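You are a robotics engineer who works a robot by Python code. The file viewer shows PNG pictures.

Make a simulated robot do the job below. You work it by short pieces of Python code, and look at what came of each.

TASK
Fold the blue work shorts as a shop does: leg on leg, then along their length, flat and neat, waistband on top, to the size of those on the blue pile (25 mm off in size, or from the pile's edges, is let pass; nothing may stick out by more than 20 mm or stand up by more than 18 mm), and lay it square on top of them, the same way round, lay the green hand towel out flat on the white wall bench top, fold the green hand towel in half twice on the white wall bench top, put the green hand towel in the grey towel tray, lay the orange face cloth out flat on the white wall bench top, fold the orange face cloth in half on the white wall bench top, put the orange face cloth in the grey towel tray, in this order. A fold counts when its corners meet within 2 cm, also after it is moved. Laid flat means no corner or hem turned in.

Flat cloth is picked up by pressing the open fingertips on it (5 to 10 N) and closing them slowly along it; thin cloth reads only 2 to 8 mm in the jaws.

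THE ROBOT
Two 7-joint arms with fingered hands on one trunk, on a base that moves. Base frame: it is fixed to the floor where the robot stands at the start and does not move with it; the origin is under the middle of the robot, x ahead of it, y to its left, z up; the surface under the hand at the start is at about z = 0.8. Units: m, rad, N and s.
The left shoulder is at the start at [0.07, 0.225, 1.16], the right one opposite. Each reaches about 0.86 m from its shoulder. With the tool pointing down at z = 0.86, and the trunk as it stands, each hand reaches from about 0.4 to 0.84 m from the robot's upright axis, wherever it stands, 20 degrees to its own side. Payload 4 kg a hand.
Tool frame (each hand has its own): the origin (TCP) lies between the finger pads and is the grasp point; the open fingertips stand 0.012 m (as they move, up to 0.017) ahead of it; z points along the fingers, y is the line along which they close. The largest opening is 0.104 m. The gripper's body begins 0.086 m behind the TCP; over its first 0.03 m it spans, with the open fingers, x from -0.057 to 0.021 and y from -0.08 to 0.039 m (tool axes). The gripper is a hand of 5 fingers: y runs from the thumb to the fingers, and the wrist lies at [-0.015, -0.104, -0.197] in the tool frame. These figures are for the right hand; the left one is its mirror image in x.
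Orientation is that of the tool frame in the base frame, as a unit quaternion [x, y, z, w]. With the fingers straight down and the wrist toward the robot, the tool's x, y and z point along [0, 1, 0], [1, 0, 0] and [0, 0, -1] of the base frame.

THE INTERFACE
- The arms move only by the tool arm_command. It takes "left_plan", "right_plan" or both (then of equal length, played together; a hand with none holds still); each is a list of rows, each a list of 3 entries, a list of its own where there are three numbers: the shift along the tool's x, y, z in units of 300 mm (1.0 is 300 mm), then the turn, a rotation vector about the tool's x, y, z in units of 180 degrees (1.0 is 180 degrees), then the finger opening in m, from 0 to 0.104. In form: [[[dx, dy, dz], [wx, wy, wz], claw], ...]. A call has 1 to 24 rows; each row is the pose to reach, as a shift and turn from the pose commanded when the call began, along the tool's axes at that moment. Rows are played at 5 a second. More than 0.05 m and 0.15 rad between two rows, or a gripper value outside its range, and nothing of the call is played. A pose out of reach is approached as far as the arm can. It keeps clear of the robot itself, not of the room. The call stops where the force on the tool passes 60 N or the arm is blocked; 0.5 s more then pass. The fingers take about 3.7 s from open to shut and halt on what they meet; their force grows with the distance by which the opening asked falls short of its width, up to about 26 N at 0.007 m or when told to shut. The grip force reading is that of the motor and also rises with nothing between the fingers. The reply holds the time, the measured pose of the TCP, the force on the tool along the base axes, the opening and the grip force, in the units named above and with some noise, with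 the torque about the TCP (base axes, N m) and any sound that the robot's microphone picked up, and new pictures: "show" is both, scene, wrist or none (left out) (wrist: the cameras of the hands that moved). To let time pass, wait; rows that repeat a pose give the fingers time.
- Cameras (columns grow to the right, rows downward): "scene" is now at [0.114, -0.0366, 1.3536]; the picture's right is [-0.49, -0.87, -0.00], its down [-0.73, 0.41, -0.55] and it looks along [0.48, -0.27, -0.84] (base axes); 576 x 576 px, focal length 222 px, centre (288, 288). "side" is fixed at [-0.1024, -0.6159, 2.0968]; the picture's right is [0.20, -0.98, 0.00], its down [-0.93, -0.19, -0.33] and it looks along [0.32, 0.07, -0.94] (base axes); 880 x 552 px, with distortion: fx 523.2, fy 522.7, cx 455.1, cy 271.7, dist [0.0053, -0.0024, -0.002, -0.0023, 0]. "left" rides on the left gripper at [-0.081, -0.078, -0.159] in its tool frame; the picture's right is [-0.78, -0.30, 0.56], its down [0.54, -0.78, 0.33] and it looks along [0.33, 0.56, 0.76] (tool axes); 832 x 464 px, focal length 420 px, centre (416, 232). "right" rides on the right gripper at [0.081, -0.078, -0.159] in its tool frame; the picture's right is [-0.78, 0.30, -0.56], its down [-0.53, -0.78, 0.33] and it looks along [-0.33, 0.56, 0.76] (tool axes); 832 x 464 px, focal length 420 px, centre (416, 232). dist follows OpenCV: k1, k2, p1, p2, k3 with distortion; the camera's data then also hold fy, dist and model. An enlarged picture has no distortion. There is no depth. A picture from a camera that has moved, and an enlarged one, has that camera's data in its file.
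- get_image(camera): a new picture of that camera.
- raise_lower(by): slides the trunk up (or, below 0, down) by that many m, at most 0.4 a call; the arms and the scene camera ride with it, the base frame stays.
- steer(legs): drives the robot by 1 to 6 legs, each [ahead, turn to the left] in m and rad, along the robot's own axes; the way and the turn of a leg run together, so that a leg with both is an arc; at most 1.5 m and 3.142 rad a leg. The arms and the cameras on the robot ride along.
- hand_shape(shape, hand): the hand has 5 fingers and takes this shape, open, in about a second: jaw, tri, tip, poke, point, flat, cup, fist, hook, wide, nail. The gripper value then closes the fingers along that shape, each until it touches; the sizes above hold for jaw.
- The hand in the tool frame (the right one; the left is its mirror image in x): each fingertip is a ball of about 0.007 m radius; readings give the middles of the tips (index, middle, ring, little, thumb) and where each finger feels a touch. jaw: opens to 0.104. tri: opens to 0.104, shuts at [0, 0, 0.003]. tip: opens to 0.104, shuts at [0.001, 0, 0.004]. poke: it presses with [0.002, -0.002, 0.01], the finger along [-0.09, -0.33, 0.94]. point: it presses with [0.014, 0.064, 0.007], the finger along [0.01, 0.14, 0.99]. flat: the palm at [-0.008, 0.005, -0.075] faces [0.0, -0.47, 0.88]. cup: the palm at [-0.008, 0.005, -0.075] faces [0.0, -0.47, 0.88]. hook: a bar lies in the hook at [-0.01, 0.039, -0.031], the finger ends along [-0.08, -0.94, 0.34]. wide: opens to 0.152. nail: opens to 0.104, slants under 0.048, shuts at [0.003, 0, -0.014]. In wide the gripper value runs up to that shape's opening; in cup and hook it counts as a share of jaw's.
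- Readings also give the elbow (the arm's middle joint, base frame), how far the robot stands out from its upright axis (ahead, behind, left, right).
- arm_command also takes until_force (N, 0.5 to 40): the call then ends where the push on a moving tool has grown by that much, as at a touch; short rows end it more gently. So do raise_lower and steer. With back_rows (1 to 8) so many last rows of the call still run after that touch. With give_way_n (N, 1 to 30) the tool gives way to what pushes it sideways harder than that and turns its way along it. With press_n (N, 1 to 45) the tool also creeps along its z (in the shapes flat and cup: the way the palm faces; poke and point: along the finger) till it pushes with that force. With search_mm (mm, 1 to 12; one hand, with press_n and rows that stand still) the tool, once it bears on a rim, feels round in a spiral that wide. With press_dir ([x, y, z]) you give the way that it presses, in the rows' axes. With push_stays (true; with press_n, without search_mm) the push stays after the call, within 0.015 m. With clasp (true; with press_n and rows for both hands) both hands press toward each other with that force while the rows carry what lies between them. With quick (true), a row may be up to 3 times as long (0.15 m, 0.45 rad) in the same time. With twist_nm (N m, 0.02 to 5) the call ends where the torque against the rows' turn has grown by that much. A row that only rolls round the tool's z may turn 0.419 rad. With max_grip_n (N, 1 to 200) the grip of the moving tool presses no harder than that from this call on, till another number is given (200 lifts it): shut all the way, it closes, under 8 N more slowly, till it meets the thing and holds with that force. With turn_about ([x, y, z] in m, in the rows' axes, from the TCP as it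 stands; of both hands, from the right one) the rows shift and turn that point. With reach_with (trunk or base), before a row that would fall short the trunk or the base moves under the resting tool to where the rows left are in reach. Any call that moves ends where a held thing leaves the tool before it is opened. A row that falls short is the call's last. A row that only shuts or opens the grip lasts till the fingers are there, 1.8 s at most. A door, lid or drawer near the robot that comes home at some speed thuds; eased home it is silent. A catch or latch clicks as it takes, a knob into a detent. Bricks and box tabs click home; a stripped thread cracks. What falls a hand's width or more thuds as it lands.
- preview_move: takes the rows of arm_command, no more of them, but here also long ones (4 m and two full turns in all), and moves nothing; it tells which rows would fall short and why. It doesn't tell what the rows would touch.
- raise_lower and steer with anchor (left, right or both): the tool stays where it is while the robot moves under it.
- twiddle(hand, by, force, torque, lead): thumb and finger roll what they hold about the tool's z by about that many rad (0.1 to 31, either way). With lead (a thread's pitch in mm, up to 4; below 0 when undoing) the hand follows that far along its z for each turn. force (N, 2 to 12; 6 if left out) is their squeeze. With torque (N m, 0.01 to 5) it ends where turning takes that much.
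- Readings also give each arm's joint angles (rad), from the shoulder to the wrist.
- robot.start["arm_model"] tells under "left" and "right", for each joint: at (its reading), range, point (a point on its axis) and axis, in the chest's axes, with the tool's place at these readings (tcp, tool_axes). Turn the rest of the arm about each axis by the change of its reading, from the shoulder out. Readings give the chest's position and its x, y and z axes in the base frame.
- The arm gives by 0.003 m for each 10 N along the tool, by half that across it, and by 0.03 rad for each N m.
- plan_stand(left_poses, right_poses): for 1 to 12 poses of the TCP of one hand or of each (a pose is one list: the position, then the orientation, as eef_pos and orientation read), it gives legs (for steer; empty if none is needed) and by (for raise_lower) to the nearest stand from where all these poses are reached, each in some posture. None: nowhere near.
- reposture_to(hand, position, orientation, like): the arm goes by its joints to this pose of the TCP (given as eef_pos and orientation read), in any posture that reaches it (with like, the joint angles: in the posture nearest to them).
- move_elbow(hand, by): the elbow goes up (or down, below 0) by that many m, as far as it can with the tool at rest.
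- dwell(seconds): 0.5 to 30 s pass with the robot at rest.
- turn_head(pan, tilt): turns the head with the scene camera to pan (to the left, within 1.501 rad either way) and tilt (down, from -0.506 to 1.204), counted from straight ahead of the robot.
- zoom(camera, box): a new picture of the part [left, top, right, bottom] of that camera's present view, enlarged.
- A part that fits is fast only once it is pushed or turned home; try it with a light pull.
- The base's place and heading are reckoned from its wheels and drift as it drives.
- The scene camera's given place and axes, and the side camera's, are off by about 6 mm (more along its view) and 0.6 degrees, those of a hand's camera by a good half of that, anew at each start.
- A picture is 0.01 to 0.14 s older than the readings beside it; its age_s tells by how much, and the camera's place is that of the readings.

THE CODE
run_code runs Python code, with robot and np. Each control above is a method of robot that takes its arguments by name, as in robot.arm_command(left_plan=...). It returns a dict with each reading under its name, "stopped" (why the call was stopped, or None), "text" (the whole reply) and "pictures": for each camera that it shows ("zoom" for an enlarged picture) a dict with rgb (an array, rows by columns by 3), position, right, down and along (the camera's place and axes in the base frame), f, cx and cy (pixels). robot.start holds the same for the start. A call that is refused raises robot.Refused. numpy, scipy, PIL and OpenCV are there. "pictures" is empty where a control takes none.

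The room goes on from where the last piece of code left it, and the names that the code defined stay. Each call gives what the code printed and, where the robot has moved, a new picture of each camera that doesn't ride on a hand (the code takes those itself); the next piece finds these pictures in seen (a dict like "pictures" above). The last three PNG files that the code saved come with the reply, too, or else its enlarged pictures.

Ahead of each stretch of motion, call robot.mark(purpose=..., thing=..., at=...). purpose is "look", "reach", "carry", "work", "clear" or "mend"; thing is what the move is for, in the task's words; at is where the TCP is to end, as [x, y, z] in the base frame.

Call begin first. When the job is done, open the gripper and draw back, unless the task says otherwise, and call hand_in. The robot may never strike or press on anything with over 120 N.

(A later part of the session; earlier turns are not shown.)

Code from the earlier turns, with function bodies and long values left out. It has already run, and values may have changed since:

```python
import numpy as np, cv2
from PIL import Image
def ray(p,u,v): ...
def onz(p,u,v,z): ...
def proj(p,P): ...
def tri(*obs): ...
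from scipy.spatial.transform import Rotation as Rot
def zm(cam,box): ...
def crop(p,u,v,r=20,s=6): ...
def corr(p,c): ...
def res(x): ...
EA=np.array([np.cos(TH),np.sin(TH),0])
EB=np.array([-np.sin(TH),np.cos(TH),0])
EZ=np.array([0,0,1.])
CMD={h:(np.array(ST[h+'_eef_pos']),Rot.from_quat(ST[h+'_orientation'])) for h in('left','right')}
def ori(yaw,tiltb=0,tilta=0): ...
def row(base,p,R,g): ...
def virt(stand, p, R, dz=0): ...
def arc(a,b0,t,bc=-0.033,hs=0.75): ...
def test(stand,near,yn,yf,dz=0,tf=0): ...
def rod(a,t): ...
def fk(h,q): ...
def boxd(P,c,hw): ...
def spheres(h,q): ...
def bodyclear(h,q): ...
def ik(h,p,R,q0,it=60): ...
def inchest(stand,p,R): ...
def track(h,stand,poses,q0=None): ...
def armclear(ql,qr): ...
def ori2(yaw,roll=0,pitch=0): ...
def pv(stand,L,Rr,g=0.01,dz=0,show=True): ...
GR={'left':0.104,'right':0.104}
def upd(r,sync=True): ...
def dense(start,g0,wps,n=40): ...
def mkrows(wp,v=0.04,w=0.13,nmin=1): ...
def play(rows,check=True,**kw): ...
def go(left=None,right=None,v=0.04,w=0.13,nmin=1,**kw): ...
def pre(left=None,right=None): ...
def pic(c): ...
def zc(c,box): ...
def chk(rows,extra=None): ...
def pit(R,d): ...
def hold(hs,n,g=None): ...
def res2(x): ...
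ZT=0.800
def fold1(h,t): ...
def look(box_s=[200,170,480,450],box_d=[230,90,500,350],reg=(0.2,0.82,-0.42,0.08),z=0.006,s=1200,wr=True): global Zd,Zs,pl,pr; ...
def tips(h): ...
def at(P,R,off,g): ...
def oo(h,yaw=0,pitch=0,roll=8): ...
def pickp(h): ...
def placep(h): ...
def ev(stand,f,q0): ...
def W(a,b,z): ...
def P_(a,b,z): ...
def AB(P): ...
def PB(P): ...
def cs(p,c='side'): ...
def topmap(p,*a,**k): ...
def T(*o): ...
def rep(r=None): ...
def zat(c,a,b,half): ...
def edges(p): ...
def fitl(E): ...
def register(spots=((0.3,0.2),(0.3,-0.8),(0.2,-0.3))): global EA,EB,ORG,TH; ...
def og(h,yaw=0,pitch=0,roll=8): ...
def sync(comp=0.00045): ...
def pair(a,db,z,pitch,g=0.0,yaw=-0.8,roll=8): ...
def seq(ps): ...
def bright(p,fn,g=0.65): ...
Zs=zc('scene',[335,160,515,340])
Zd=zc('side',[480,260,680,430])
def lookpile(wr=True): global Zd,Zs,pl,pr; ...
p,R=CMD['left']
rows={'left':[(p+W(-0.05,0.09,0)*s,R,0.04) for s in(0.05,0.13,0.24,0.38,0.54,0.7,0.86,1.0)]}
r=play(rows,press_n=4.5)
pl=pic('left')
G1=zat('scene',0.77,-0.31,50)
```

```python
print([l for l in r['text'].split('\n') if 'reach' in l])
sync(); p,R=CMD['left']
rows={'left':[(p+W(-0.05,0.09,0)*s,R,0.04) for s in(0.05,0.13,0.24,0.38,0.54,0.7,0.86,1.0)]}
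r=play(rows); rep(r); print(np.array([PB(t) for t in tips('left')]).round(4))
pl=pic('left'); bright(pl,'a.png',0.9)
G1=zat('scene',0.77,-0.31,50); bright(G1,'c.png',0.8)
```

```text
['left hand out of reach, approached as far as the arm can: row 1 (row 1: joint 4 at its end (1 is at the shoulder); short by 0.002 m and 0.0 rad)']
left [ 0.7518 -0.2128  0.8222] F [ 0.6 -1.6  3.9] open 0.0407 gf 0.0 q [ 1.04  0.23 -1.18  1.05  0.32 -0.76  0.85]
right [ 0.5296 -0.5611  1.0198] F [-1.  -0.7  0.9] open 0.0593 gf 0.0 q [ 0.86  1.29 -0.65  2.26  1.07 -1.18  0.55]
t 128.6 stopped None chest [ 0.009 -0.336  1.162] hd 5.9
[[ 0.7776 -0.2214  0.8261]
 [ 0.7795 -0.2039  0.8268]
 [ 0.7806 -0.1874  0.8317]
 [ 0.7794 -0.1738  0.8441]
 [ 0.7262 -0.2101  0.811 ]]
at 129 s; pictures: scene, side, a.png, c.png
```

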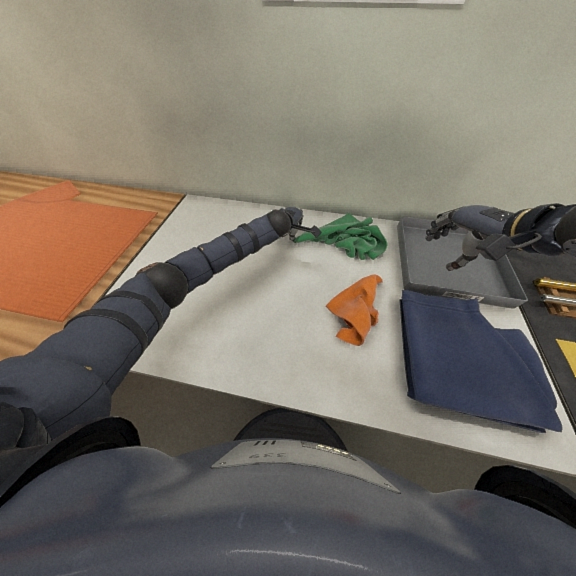

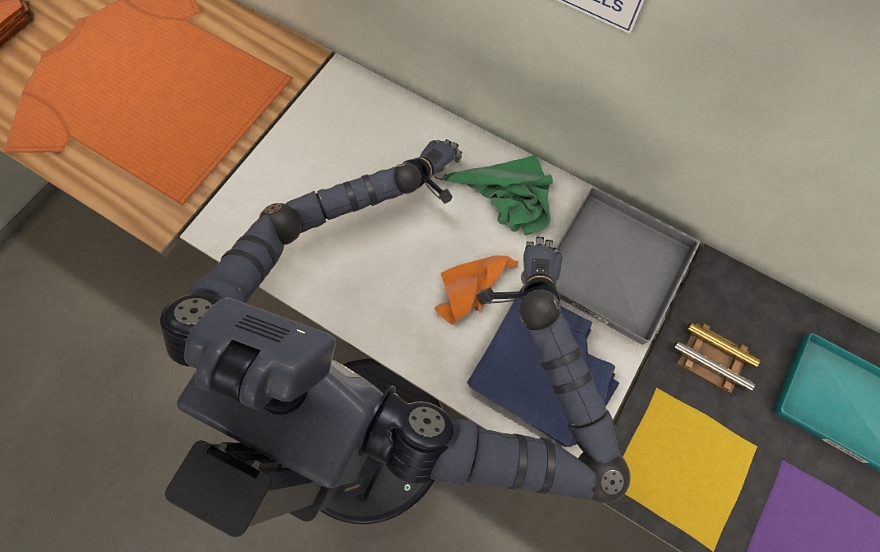

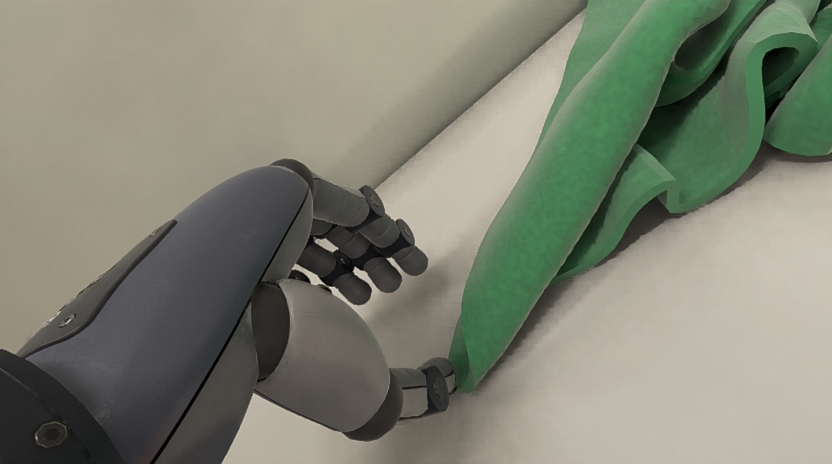

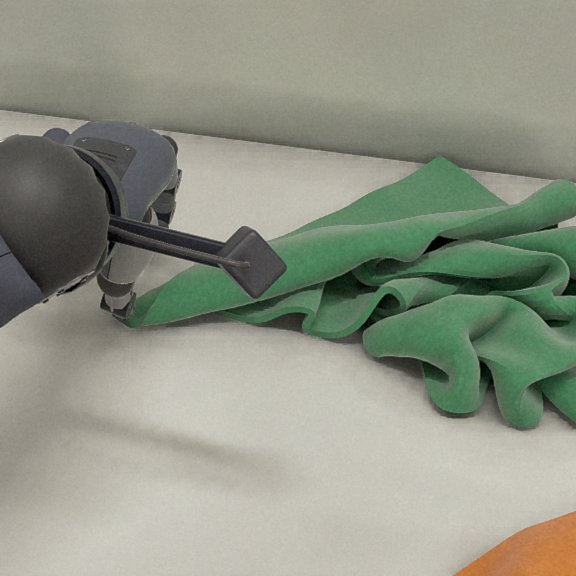

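```python
sync(); p,R=CMD['left']
robot.mark(purpose='work',thing='green hand towel',at=(p+W(-0.12,0.10,0)).tolist())
rows={'left':[(p+W(-0.12,0.10,0)*s+W(0,0,-0.0012),R,0.04) for s in(0.05,0.14,0.27,0.42,0.58,0.74,0.89,1.0)]}
r=play(rows); rep(r); print(np.array([PB(t) for t in tips('left')]).round(4))
def look2(a,b,reg,hs=110,hd=130,z=0.004,s=1200):
    global Zs,Zd
    Zs=zat('scene',a,b,hs); Zd=zat('side',a,b,hd)
    Image.fromarray(np.hstack([topmap(p,*reg,ZT+z,s) for p in(Zd,Zs)])).save('b.png')
look2(0.73,-0.32,(0.5,0.95,-0.58,-0.05),70,100,s=1200)
```

```text
left [ 0.6325 -0.1129  0.8224] F [ 1.8 -0.4  5.6] open 0.0407 gf 0.0 q [ 0.86  0.71 -1.16  1.68  0.28 -0.87  0.98]
right [ 0.5297 -0.5612  1.0197] F [-1.4 -0.2  0.4] open 0.0593 gf 0.1 q [ 0.86  1.29 -0.65  2.26  1.06 -1.18  0.55]
t 131.0 stopped None chest [ 0.009 -0.337  1.162] hd 5.9
[[ 0.6583 -0.1215  0.8264]
 [ 0.6602 -0.104   0.8271]
 [ 0.6613 -0.0875  0.832 ]
 [ 0.6602 -0.0739  0.8443]
 [ 0.6065 -0.1107  0.8111]]
at 131 s; pictures: scene, side, b.png
```

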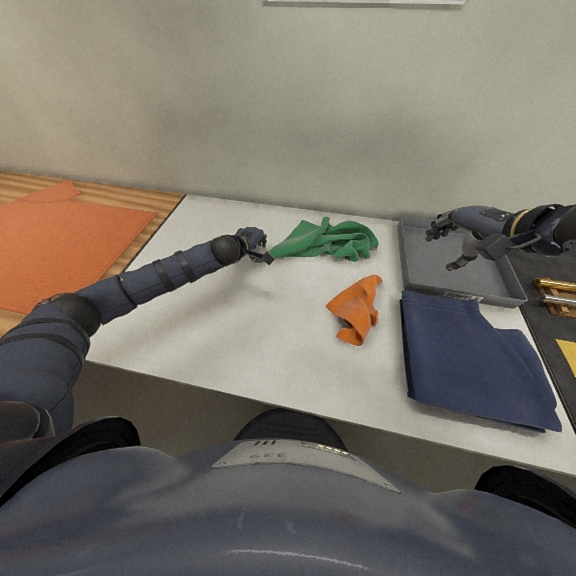

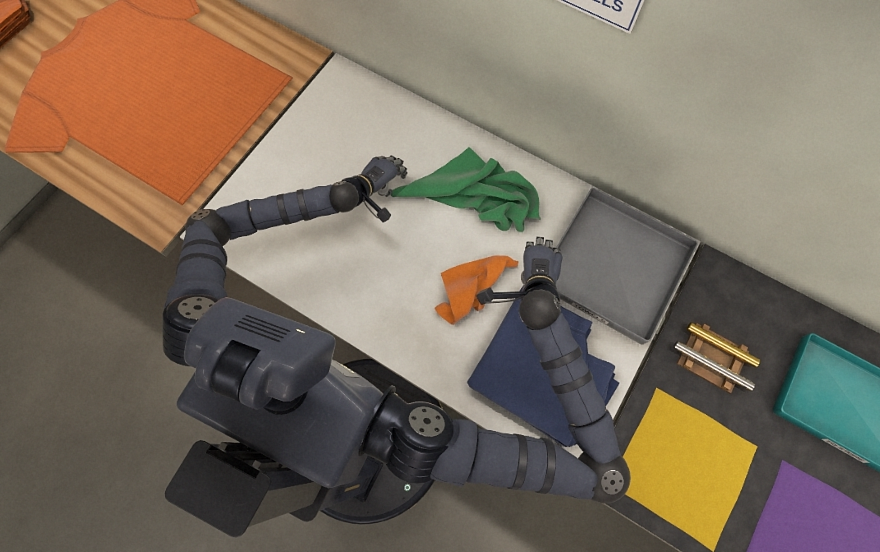

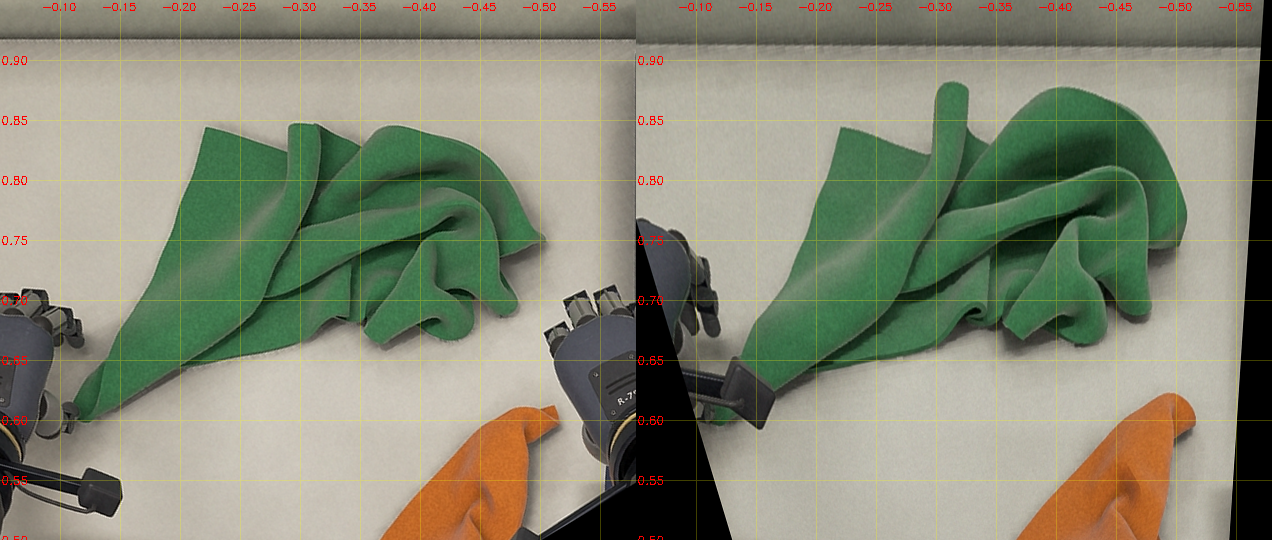

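```python
sync(); p,R=CMD['left']
robot.mark(purpose='clear',thing='green hand towel',at=P_(0.60,-0.02,0.97).tolist())
r=go([(p+W(0,0.008,0.04),R,0.04),(P_(0.62,-0.02,0.97),ori(-30,0,25),0.055)],None)
robot.mark(purpose='reach',thing='green hand towel',at=P_(0.808,-0.242,0.815).tolist())
r=upd(robot.steer(legs=[[0,float(np.radians(19))]]))
register(spots=((0.45,0.25),(0.3,-0.6),(0.2,-0.3),(0.3,0.1))); rep(r)
look2(0.73,-0.30,(0.5,0.95,-0.58,-0.05),70,100,s=1200)
```

```text
reg [-0.0002 -0.0008  0.0013] {'F': 117, 'L': 112, 'R': 0} 0.0001
left [0.4853 0.1594 0.9689] F [-0.   1.7  0. ] open 0.054 gf 0.1 q [ 1.21  1.09 -1.26  1.78  1.07 -0.59  0.14]
right [ 0.575  -0.3813  1.0193] F [-1.3  1.2  0.9] open 0.0593 gf 0.0 q [ 0.86  1.28 -0.65  2.26  1.06 -1.18  0.55]
t 135.2 stopped None chest [ 0.01  -0.337  1.162] hd 24.6
at 135 s; pictures: scene, side, b.png
```

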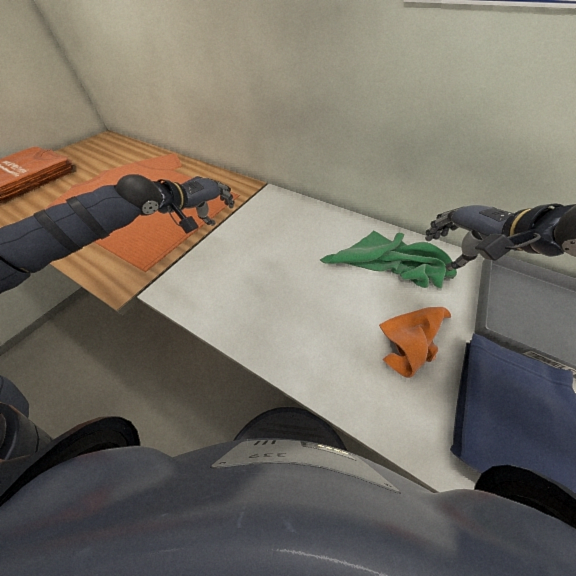

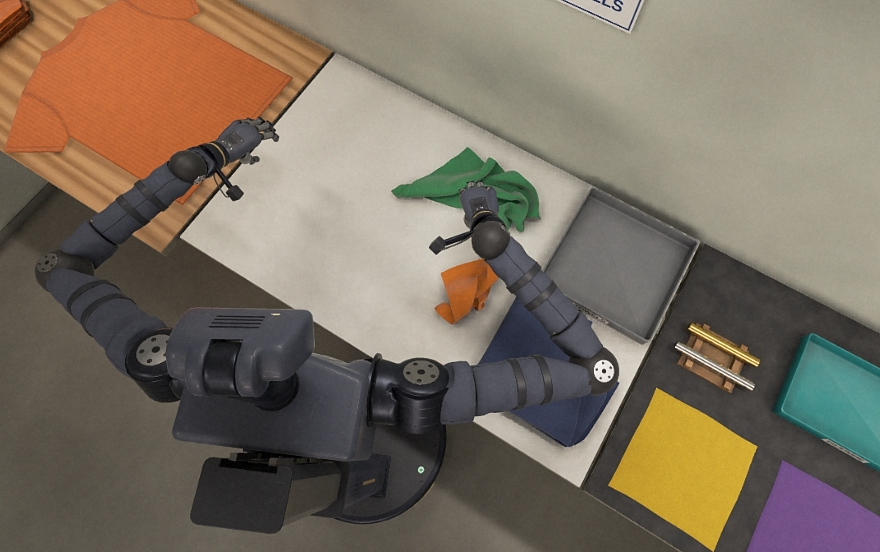

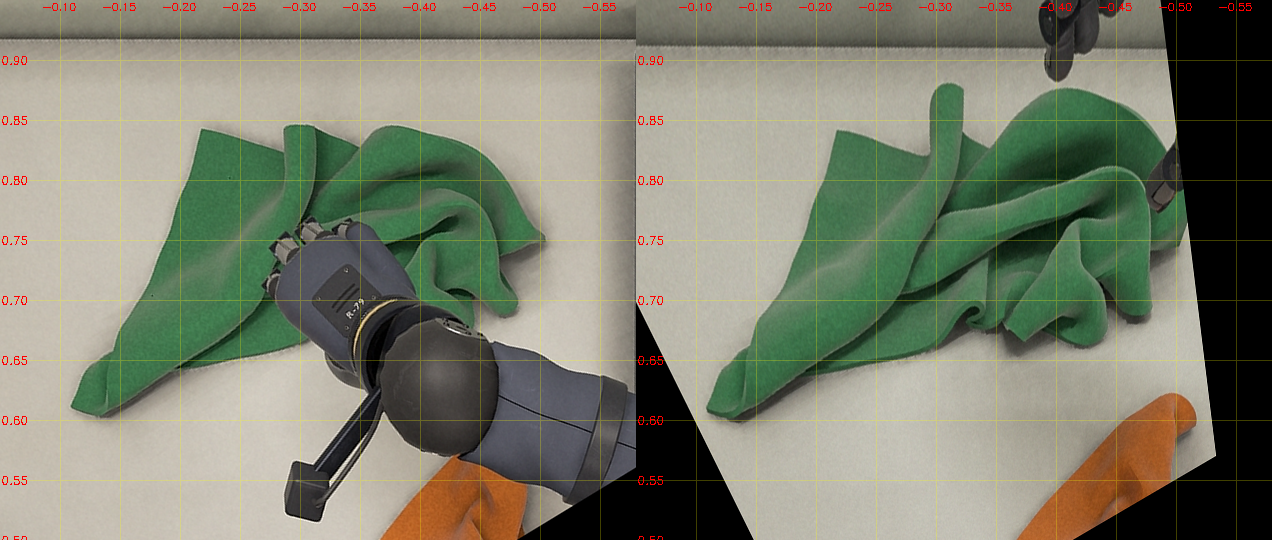

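```python
sync()
Rc=pit(ori(29),-0.7)
robot.mark(purpose='reach',thing='green hand towel',at=P_(0.804,-0.2355,0.815).tolist())
r=go(None,[(P_(0.77,-0.255,0.89),Rc,0.04),(P_(0.804,-0.2355,0.819),Rc,0.04)],v=0.035); rep(r)
pr=pic('right'); bright(pr,'a.png',0.9); topmap(pr,0.72,0.9,-0.33,-0.13,0.804,2500,fn='b.png');
```

```text
left [0.4848 0.1605 0.9687] F [0.4 1.  0.5] open 0.054 gf 0.1 q [ 1.21  1.09 -1.26  1.78  1.07 -0.59  0.14]
right [ 0.8034 -0.2345  0.8201] F [-1.  -0.9  0.5] open 0.0391 gf 0.0 q [ 1.09  0.35 -0.88  0.78  0.76 -0.93  0.23]
t 138.4 stopped None chest [ 0.009 -0.336  1.162] hd 24.6
at 138 s; pictures: scene, side, a.png, b.png
```

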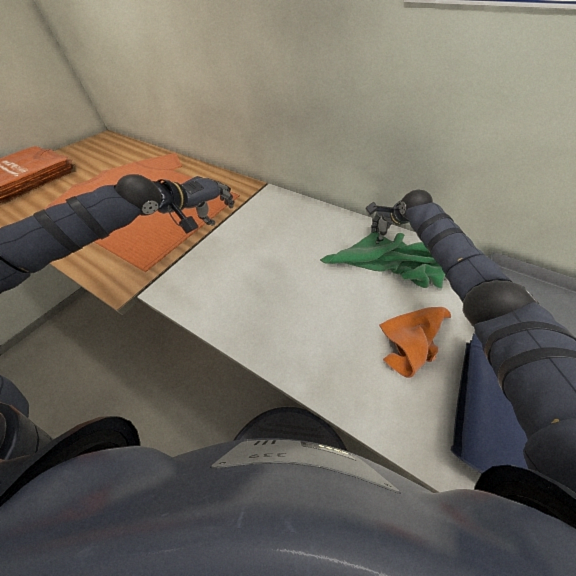

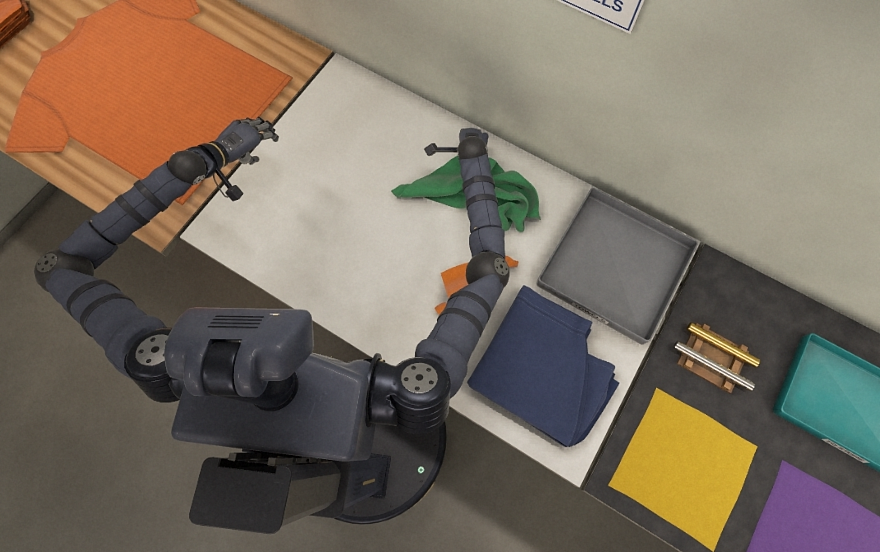

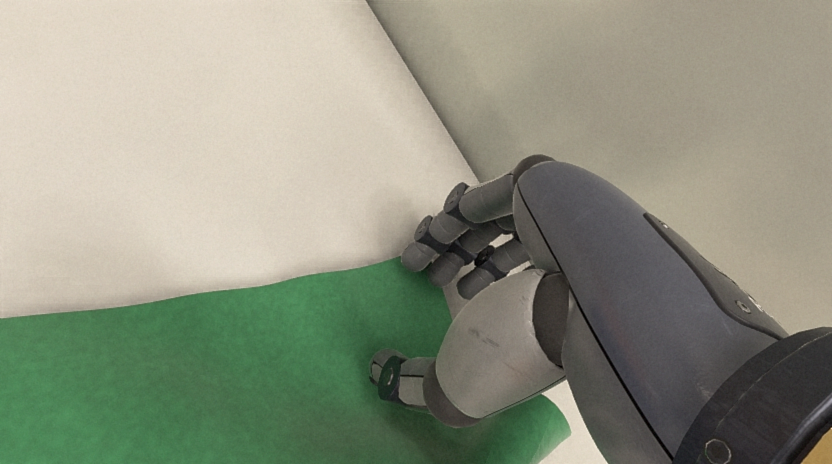

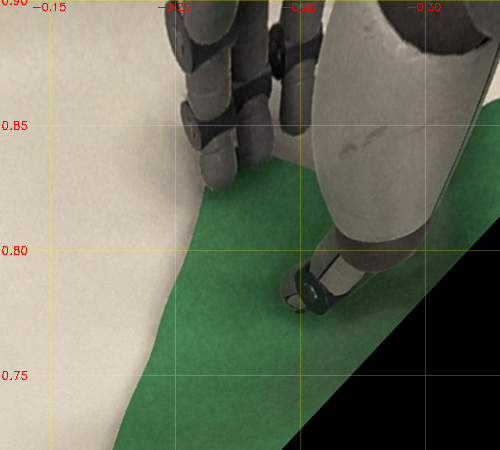

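```python
def pinch(hs,g0,shift=None,F=7,pre=6,step=0.005):
    r=play(hold(hs,pre),press_n=F)
    f={h:round(r[h+'_force'][2],1) for h in hs}; print('pressed',f,{h:round(r[h+'_eef_pos'][2],4) for h in hs})
    if min(f.values())<F*0.6:
        r=play(hold(hs,4),press_n=F); print('pressed',{h:round(r[h+'_force'][2],1) for h in hs})
    n=int(np.ceil(g0/step)); rows={}
    for h in hs:
        p,R=CMD[h]; y=R.apply([0,1,0]); y[2]=0; y/=np.linalg.norm(y); s=(shift or {}).get(h,0)
        rows[h]=[(p+y*s*min(1,k/n),R,max(0,g0-step*k)) for k in range(1,n+2)]
    r=play(rows,press_n=F); rep(r); print([l for l in r['text'].split('\n') if 'reach' in l]); return r
robot.mark(purpose='work',thing='green hand towel',at=P_(0.795,-0.24,0.813).tolist())
r=pinch(['right'],0.04,{'right':-0.01})
pr=pic('right'); bright(pr,'a.png',0.9)
```

```text
pressed {'right': 5.8} {'right': 0.8145}
left [0.4836 0.1606 0.9693] F [-0.4  1.9  0.1] open 0.054 gf 0.1 q [ 1.21  1.09 -1.26  1.78  1.07 -0.59  0.14]
right [ 0.7963 -0.237   0.8143] F [1.6 0.6 8.6] open 0.0 gf 0.0 q [ 1.06  0.38 -0.87  0.83  0.74 -0.92  0.26]
t 142.4 stopped None chest [ 0.008 -0.336  1.162] hd 24.6
[]
at 142 s; pictures: scene, side, a.png
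```

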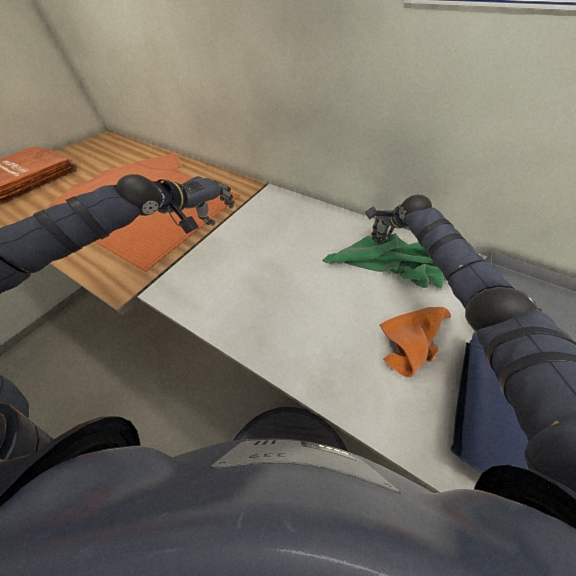

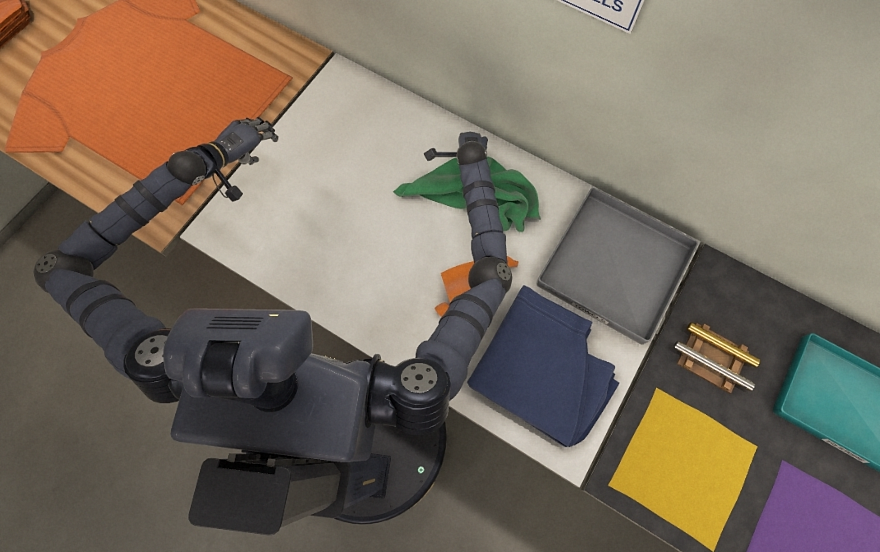

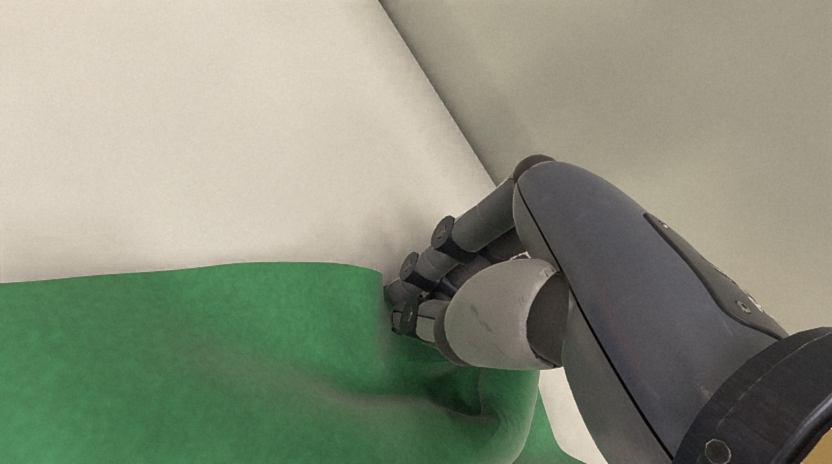

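```python
print(r['right_fingertips'])
sync(); p,R=CMD['right']; GR['right']=0.0
Rc=pit(ori(15),-2.5)
robot.mark(purpose='mend',thing='green hand towel',at=P_(0.78,-0.235,0.815).tolist())
r=go(None,[(p+W(0,0,0.02),R,0.005),(P_(0.778,-0.236,0.853),Rc,0.06)],nmin=6); rep(r)
pr=pic('right'); bright(pr,'a.png',0.9); Zs=zat('scene',0.76,-0.25,45)
Image.fromarray(np.hstack([topmap(p,0.68,0.88,-0.34,-0.13,0.804,2500) for p in(pr,Zs)])).save('b.png')
```

```text
[[0.0066, 0.0065, 0.0053], [-0.0114, 0.0034, 0.0051], [-0.0286, -0.0004, 0.0001], [-0.0414, 0.0021, -0.0118], [-0.0012, -0.0026, 0.0029]]
left [0.4847 0.1604 0.9689] F [0.1 0.7 0.4] open 0.054 gf 0.0 q [ 1.21  1.09 -1.26  1.78  1.07 -0.59  0.14]
right [ 0.7774 -0.2378  0.85  ] F [-0.1 -0.1 -1.4] open 0.0528 gf 0.0 q [ 1.03  0.42 -0.87  1.08  0.52 -1.15  0.68]
t 144.2 stopped None chest [ 0.009 -0.336  1.162] hd 24.6
at 144 s; pictures: scene, side, a.png, b.png
```

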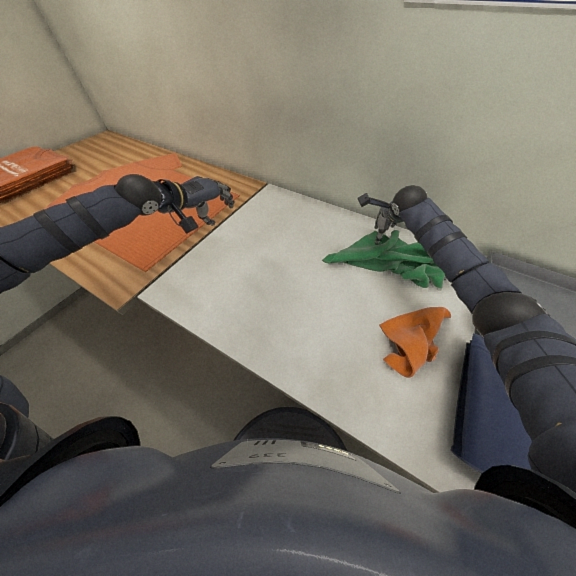

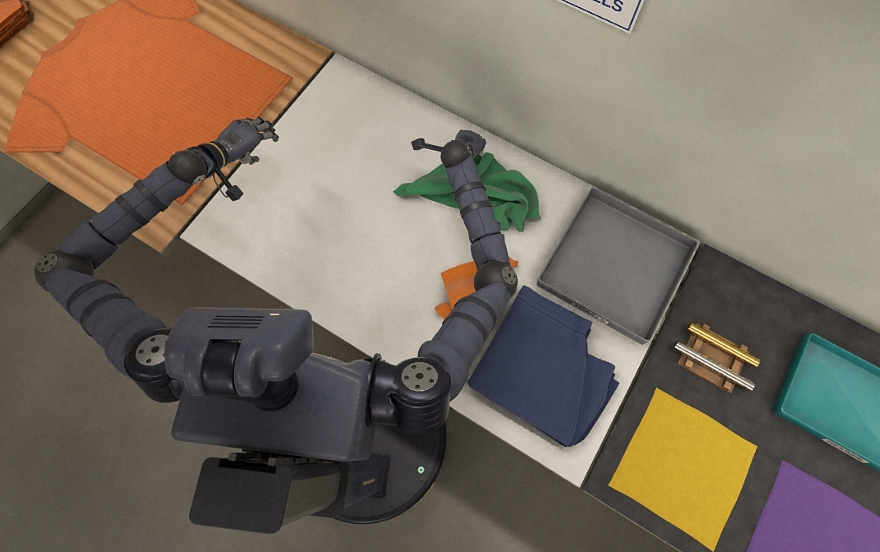

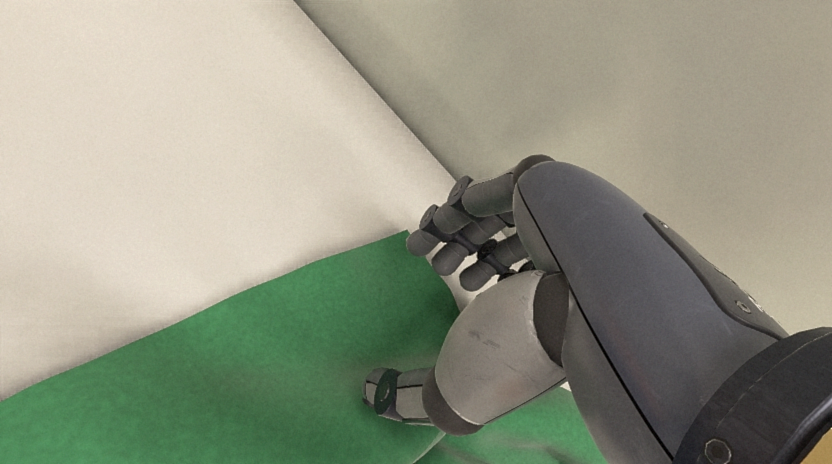

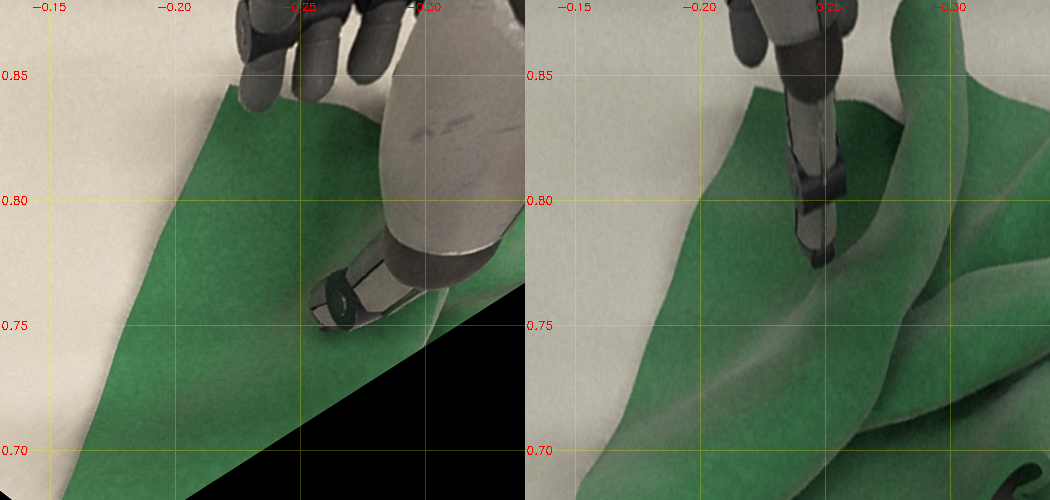

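```python
sync()
Rc=pit(ori(6),-3.0)
r=go(None,[(P_(0.794,-0.229,0.819),Rc,0.058)],v=0.015,nmin=3)
r=pinch(['right'],0.058,{'right':0.0},F=9); print(r['right_fingertips'])
pr=pic('right'); bright(pr,'a.png',0.9)
```

```text
pressed {'right': 9.6} {'right': 0.8152}
left [0.4835 0.1601 0.9697] F [-0.6  1.   1. ] open 0.054 gf 0.0 q [ 1.21  1.09 -1.26  1.78  1.07 -0.59  0.14]
right [ 0.7959 -0.2286  0.8122] F [-0.6 -2.1  9.5] open 0.0122 gf 26.6 q [ 1.04  0.3  -0.89  0.86  0.37 -1.06  0.83]
t 151.9 stopped None chest [ 0.008 -0.336  1.162] hd 24.6
[]
[[0.0076, 0.0141, 0.003], [-0.0103, 0.0143, 0.0031], [-0.0276, 0.0097, 0.0], [-0.0432, 0.0133, -0.013], [0.0022, -0.0029, -0.0004]]
at 152 s; pictures: scene, side, a.png
```

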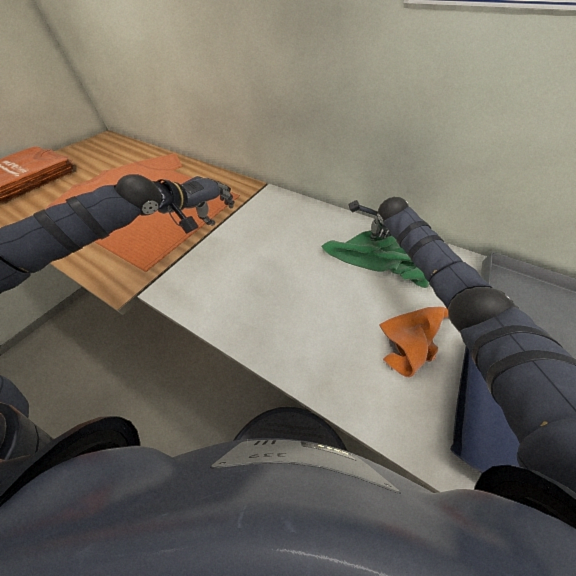

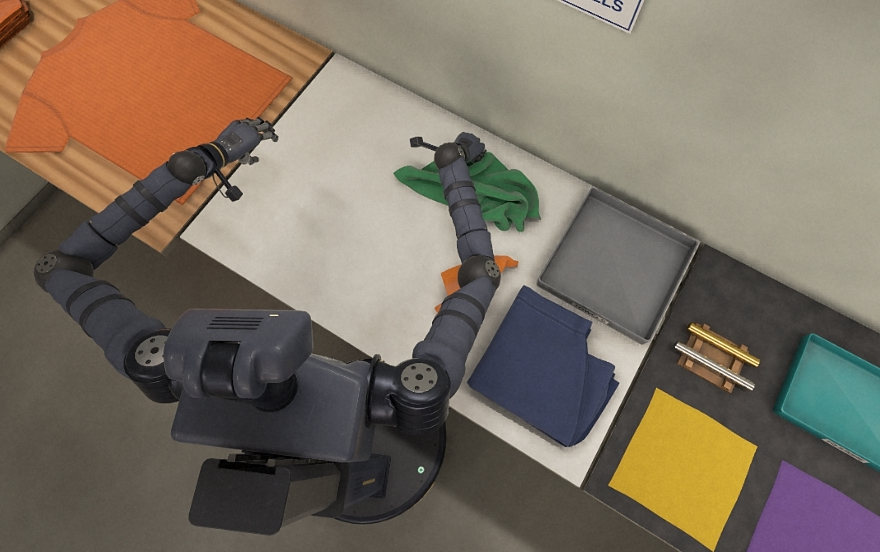

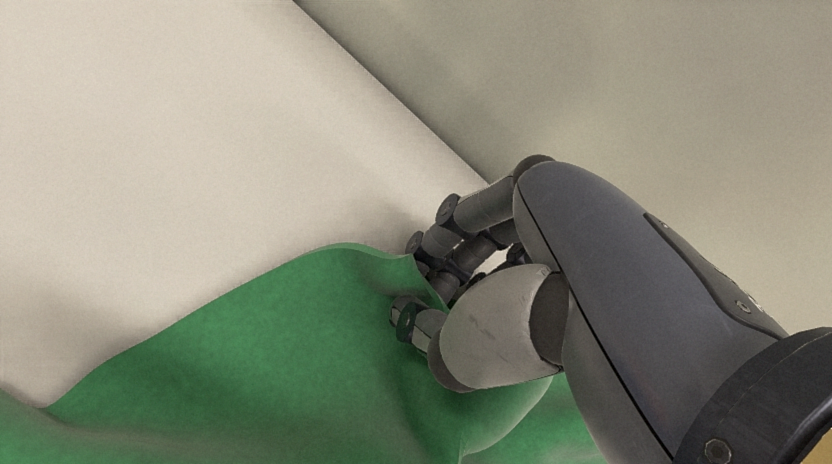

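```python
def oy(yaw,pitch=0,roll=0):
    # yaw of the fingers' forward direction, pitch>0 tips the fingers forward, roll>0 (about tool y) 
    return Rot.from_rotvec(EZ*np.radians(yaw))*ori(0,0,pitch)*Rot.from_rotvec([0,np.radians(roll),0])
sync(); p,R=CMD['right']
Rw=[(p+W(-0.005,0,0.04),R,0),(P_(0.72,-0.19,1.08),oy(15,18),0),(P_(0.62,-0.14,1.30),oy(22,35),0),(P_(0.58,-0.13,1.385),oy(25,40),0)]
robot.mark(purpose='carry',thing='green hand towel',at=Rw[-1][0].tolist())
r=go(None,Rw,v=0.033); rep(r)
Zs=zc('scene',[180,0,500,320]); bright(Zs,'a.png',0.85)
pl=pic('left'); pr=pic('right'); bright({'rgb':np.vstack([pl['rgb'],pr['rgb']])},'b.png',0.9)
Zd=zc('side',[310,60,550,300]); bright(Zd,'c.png',0.85)
```

```text
left [0.4846 0.1604 0.9687] F [-0.6  0.6  0. ] open 0.054 gf 0.0 q [ 1.21  1.09 -1.26  1.78  1.08 -0.59  0.14]
right [ 0.584  -0.1287  1.3832] F [-1.1 -0.7 -1. ] open 0.008 gf 25.7 q [ 1.79  0.22 -0.81  1.57  0.49 -1.73  0.8 ]
t 156.4 stopped None chest [ 0.009 -0.336  1.161] hd 24.6
at 158 s; pictures: scene, side, a.png, b.png, c.png
```

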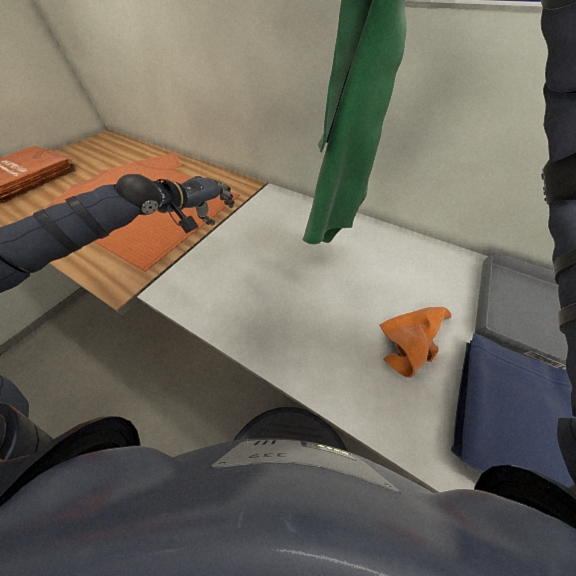

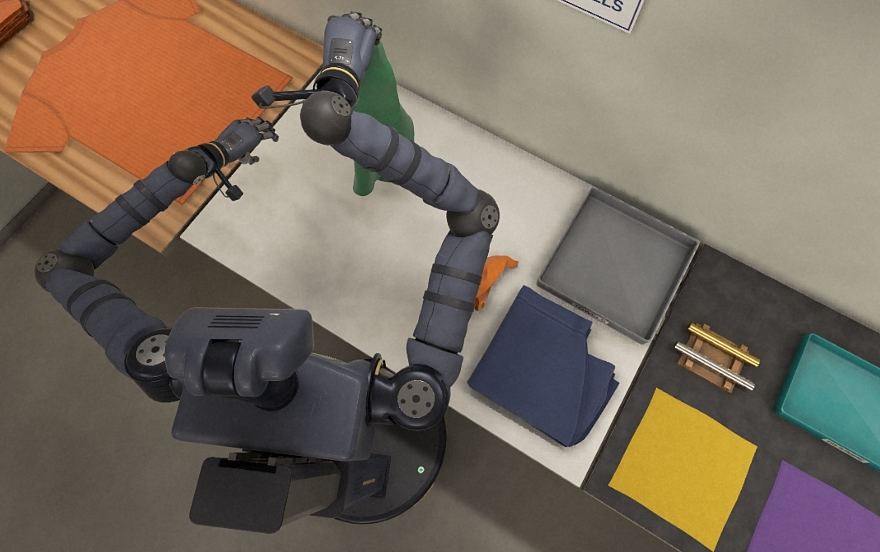

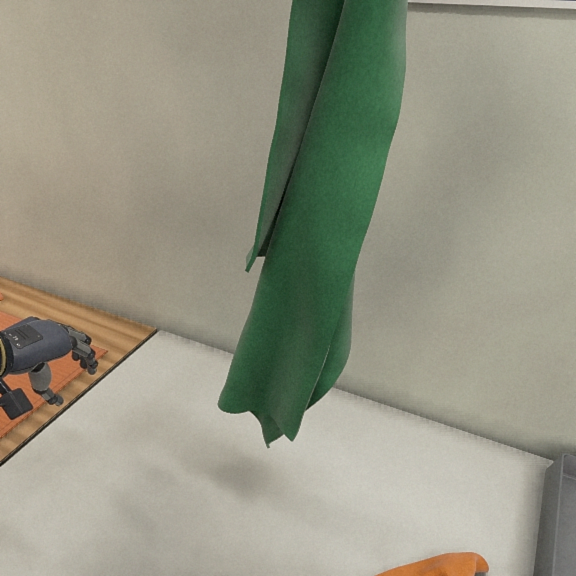

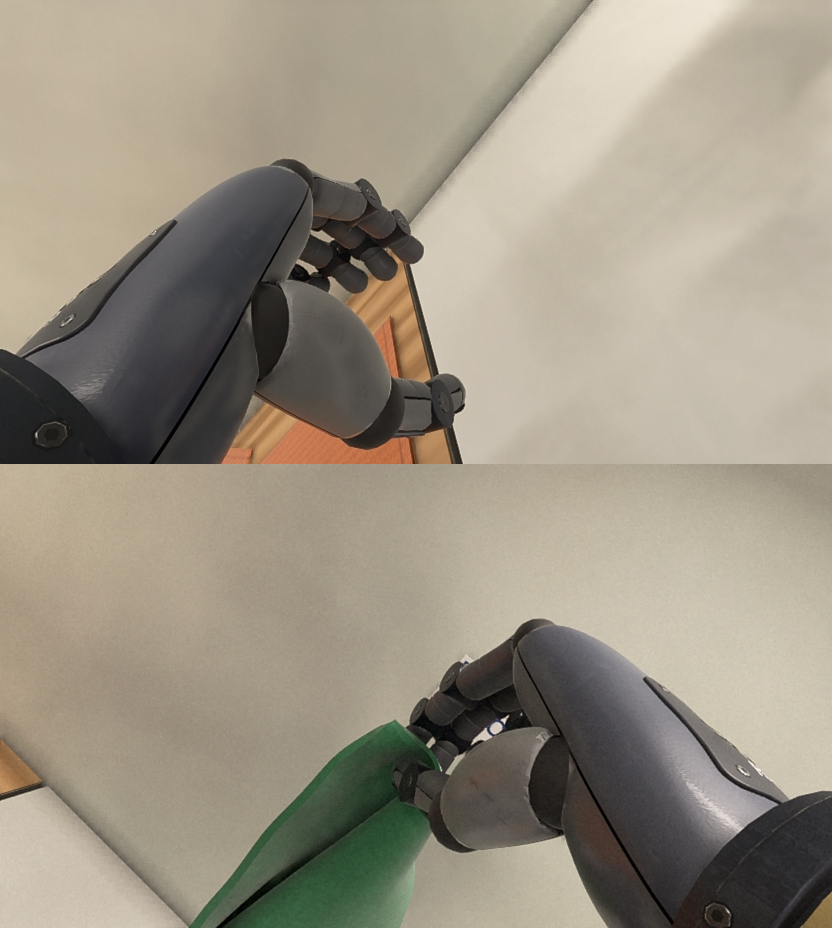

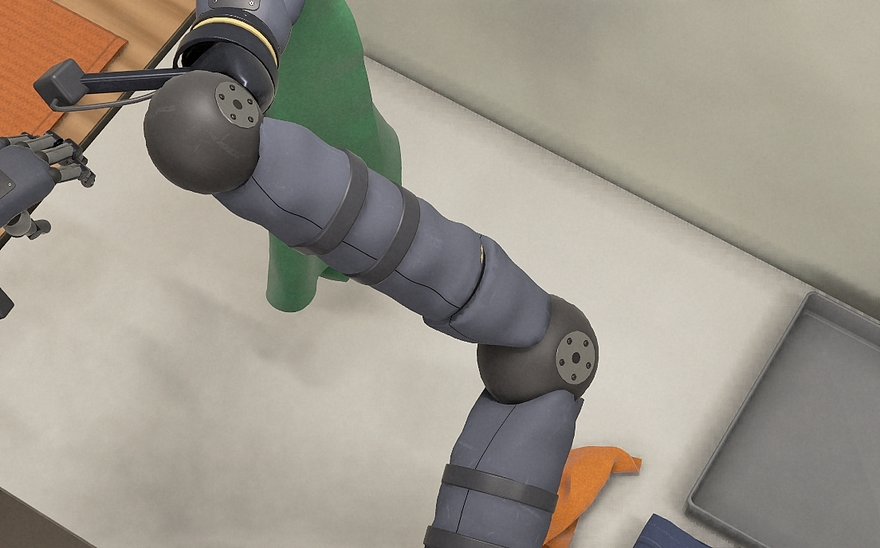

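```python
Zs=zc('scene',[280,100,370,190]); bright(Zs,'a.png',0.8)
for z in(1.10,1.12,1.14,1.16): print(PB(onz(pic('scene'),321,151,z)).round(3))
print(PB(Zs['position']))
```

```text
[ 0.676 -0.041  1.1  ]
[ 0.633 -0.059  1.12 ]
[ 0.59  -0.077  1.14 ]
[ 0.546 -0.095  1.16 ]
[ 0.11960757 -0.27310088  1.35618348]
at 161 s; pictures: a.png
```

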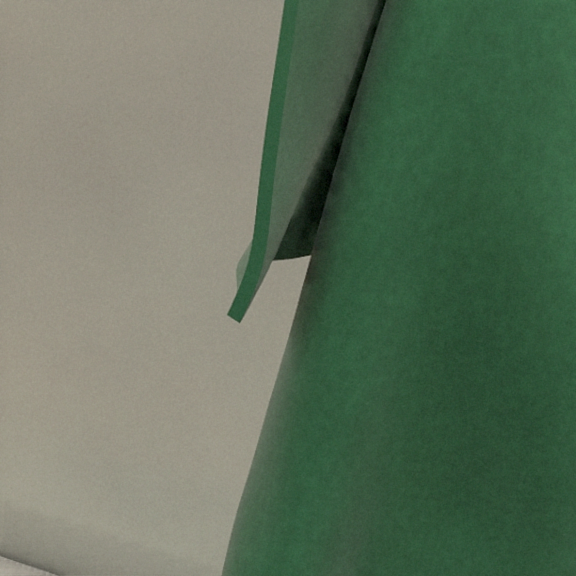

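```python
def dirv(az,el=0): return np.cos(np.radians(el))*(np.cos(np.radians(az))*EA+np.sin(np.radians(az))*EB)+np.sin(np.radians(el))*EZ
def ozy(z,y):
    z=z/np.linalg.norm(z); y=y-z*(y@z); y/=np.linalg.norm(y); return Rot.from_matrix(np.array([np.cross(y,z),y,z]).T)
sync()
Rl=ozy(dirv(10,-25),dirv(-80))
tg=P_(0.59,-0.077,1.14)-0.10*dirv(23)+0.08*dirv(113)
print(PB(tg)); pre(left=[(tg,Rl,0.05),(P_(0.60,-0.075,1.15),ozy(dirv(15,-10),dirv(-75)),0.05)])
robot.mark(purpose='reach',thing='green hand towel',at=P_(0.59,-0.077,1.14).tolist())
r=go([(tg,Rl,0.045)],None); rep(r)
pl=pic('left'); bright(pl,'a.png',0.85); Zs=zc('scene',[240,60,420,240]); bright(Zs,'b.png',0.85)
```

```text
[ 0.46669102 -0.04243272  1.14      ]
every row is in reach
left [ 0.4665 -0.0425  1.1402] F [-1.   2.3  0.6] open 0.0452 gf 0.1 q [ 1.58  1.   -1.32  2.17  1.33 -0.6  -0.9 ]
right [ 0.5846 -0.1289  1.3831] F [-1.7 -0.1 -0.7] open 0.008 gf 26.3 q [ 1.79  0.22 -0.81  1.58  0.49 -1.73  0.8 ]
t 166.5 stopped None chest [ 0.01  -0.336  1.162] hd 24.6
at 167 s; pictures: scene, side, a.png, b.png
```

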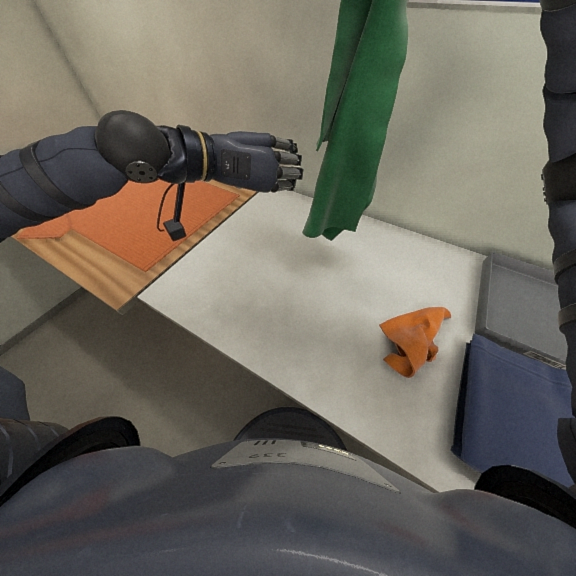

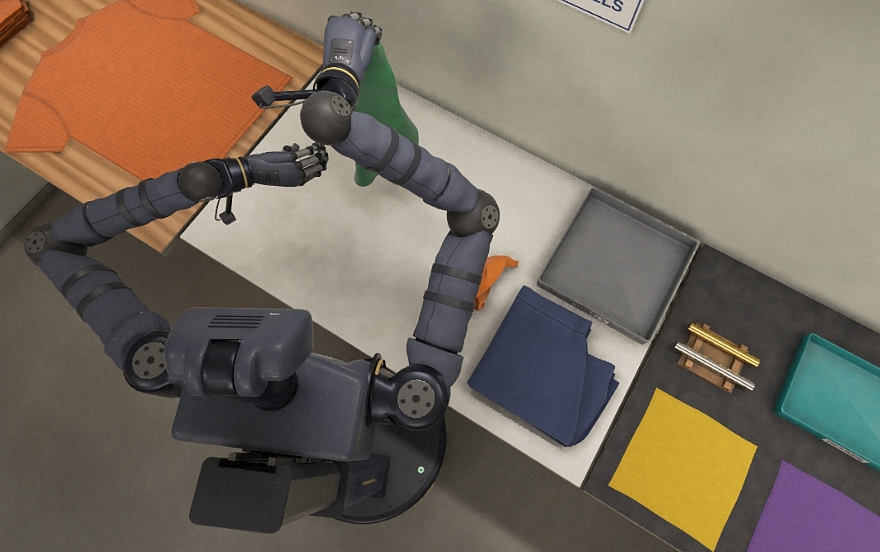

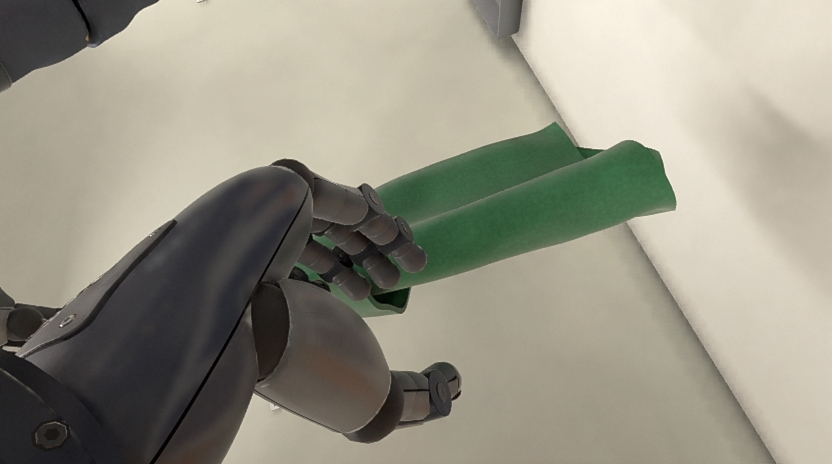

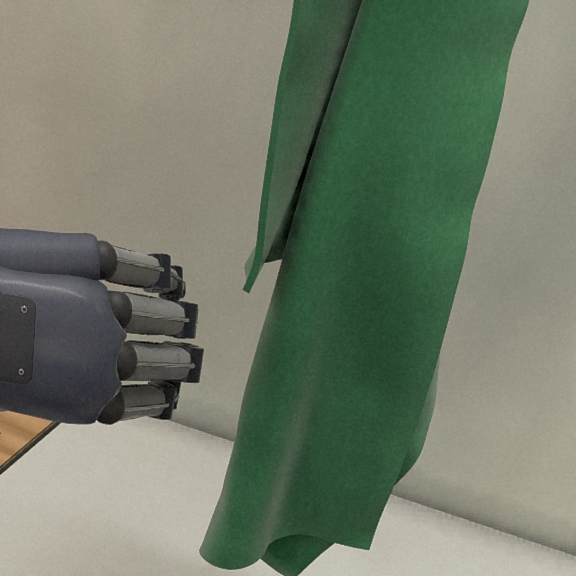

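```python
r=upd(robot.dwell(seconds=2.5))
K1=zc('left',[320,240,440,340]); K2=zc('scene',[295,115,355,175]); K1b=zc('left',[320,240,440,340]);K2b=zc('scene',[295,115,355,175])
bright({'rgb':np.hstack([K1['rgb'][:,150:700],K1b['rgb'][:,150:700]])},'a.png',0.7); bright({'rgb':np.hstack([K2['rgb'],K2b['rgb']])},'b.png',0.7)
```

```text
at 169 s; pictures: scene, side, a.png, b.png
```

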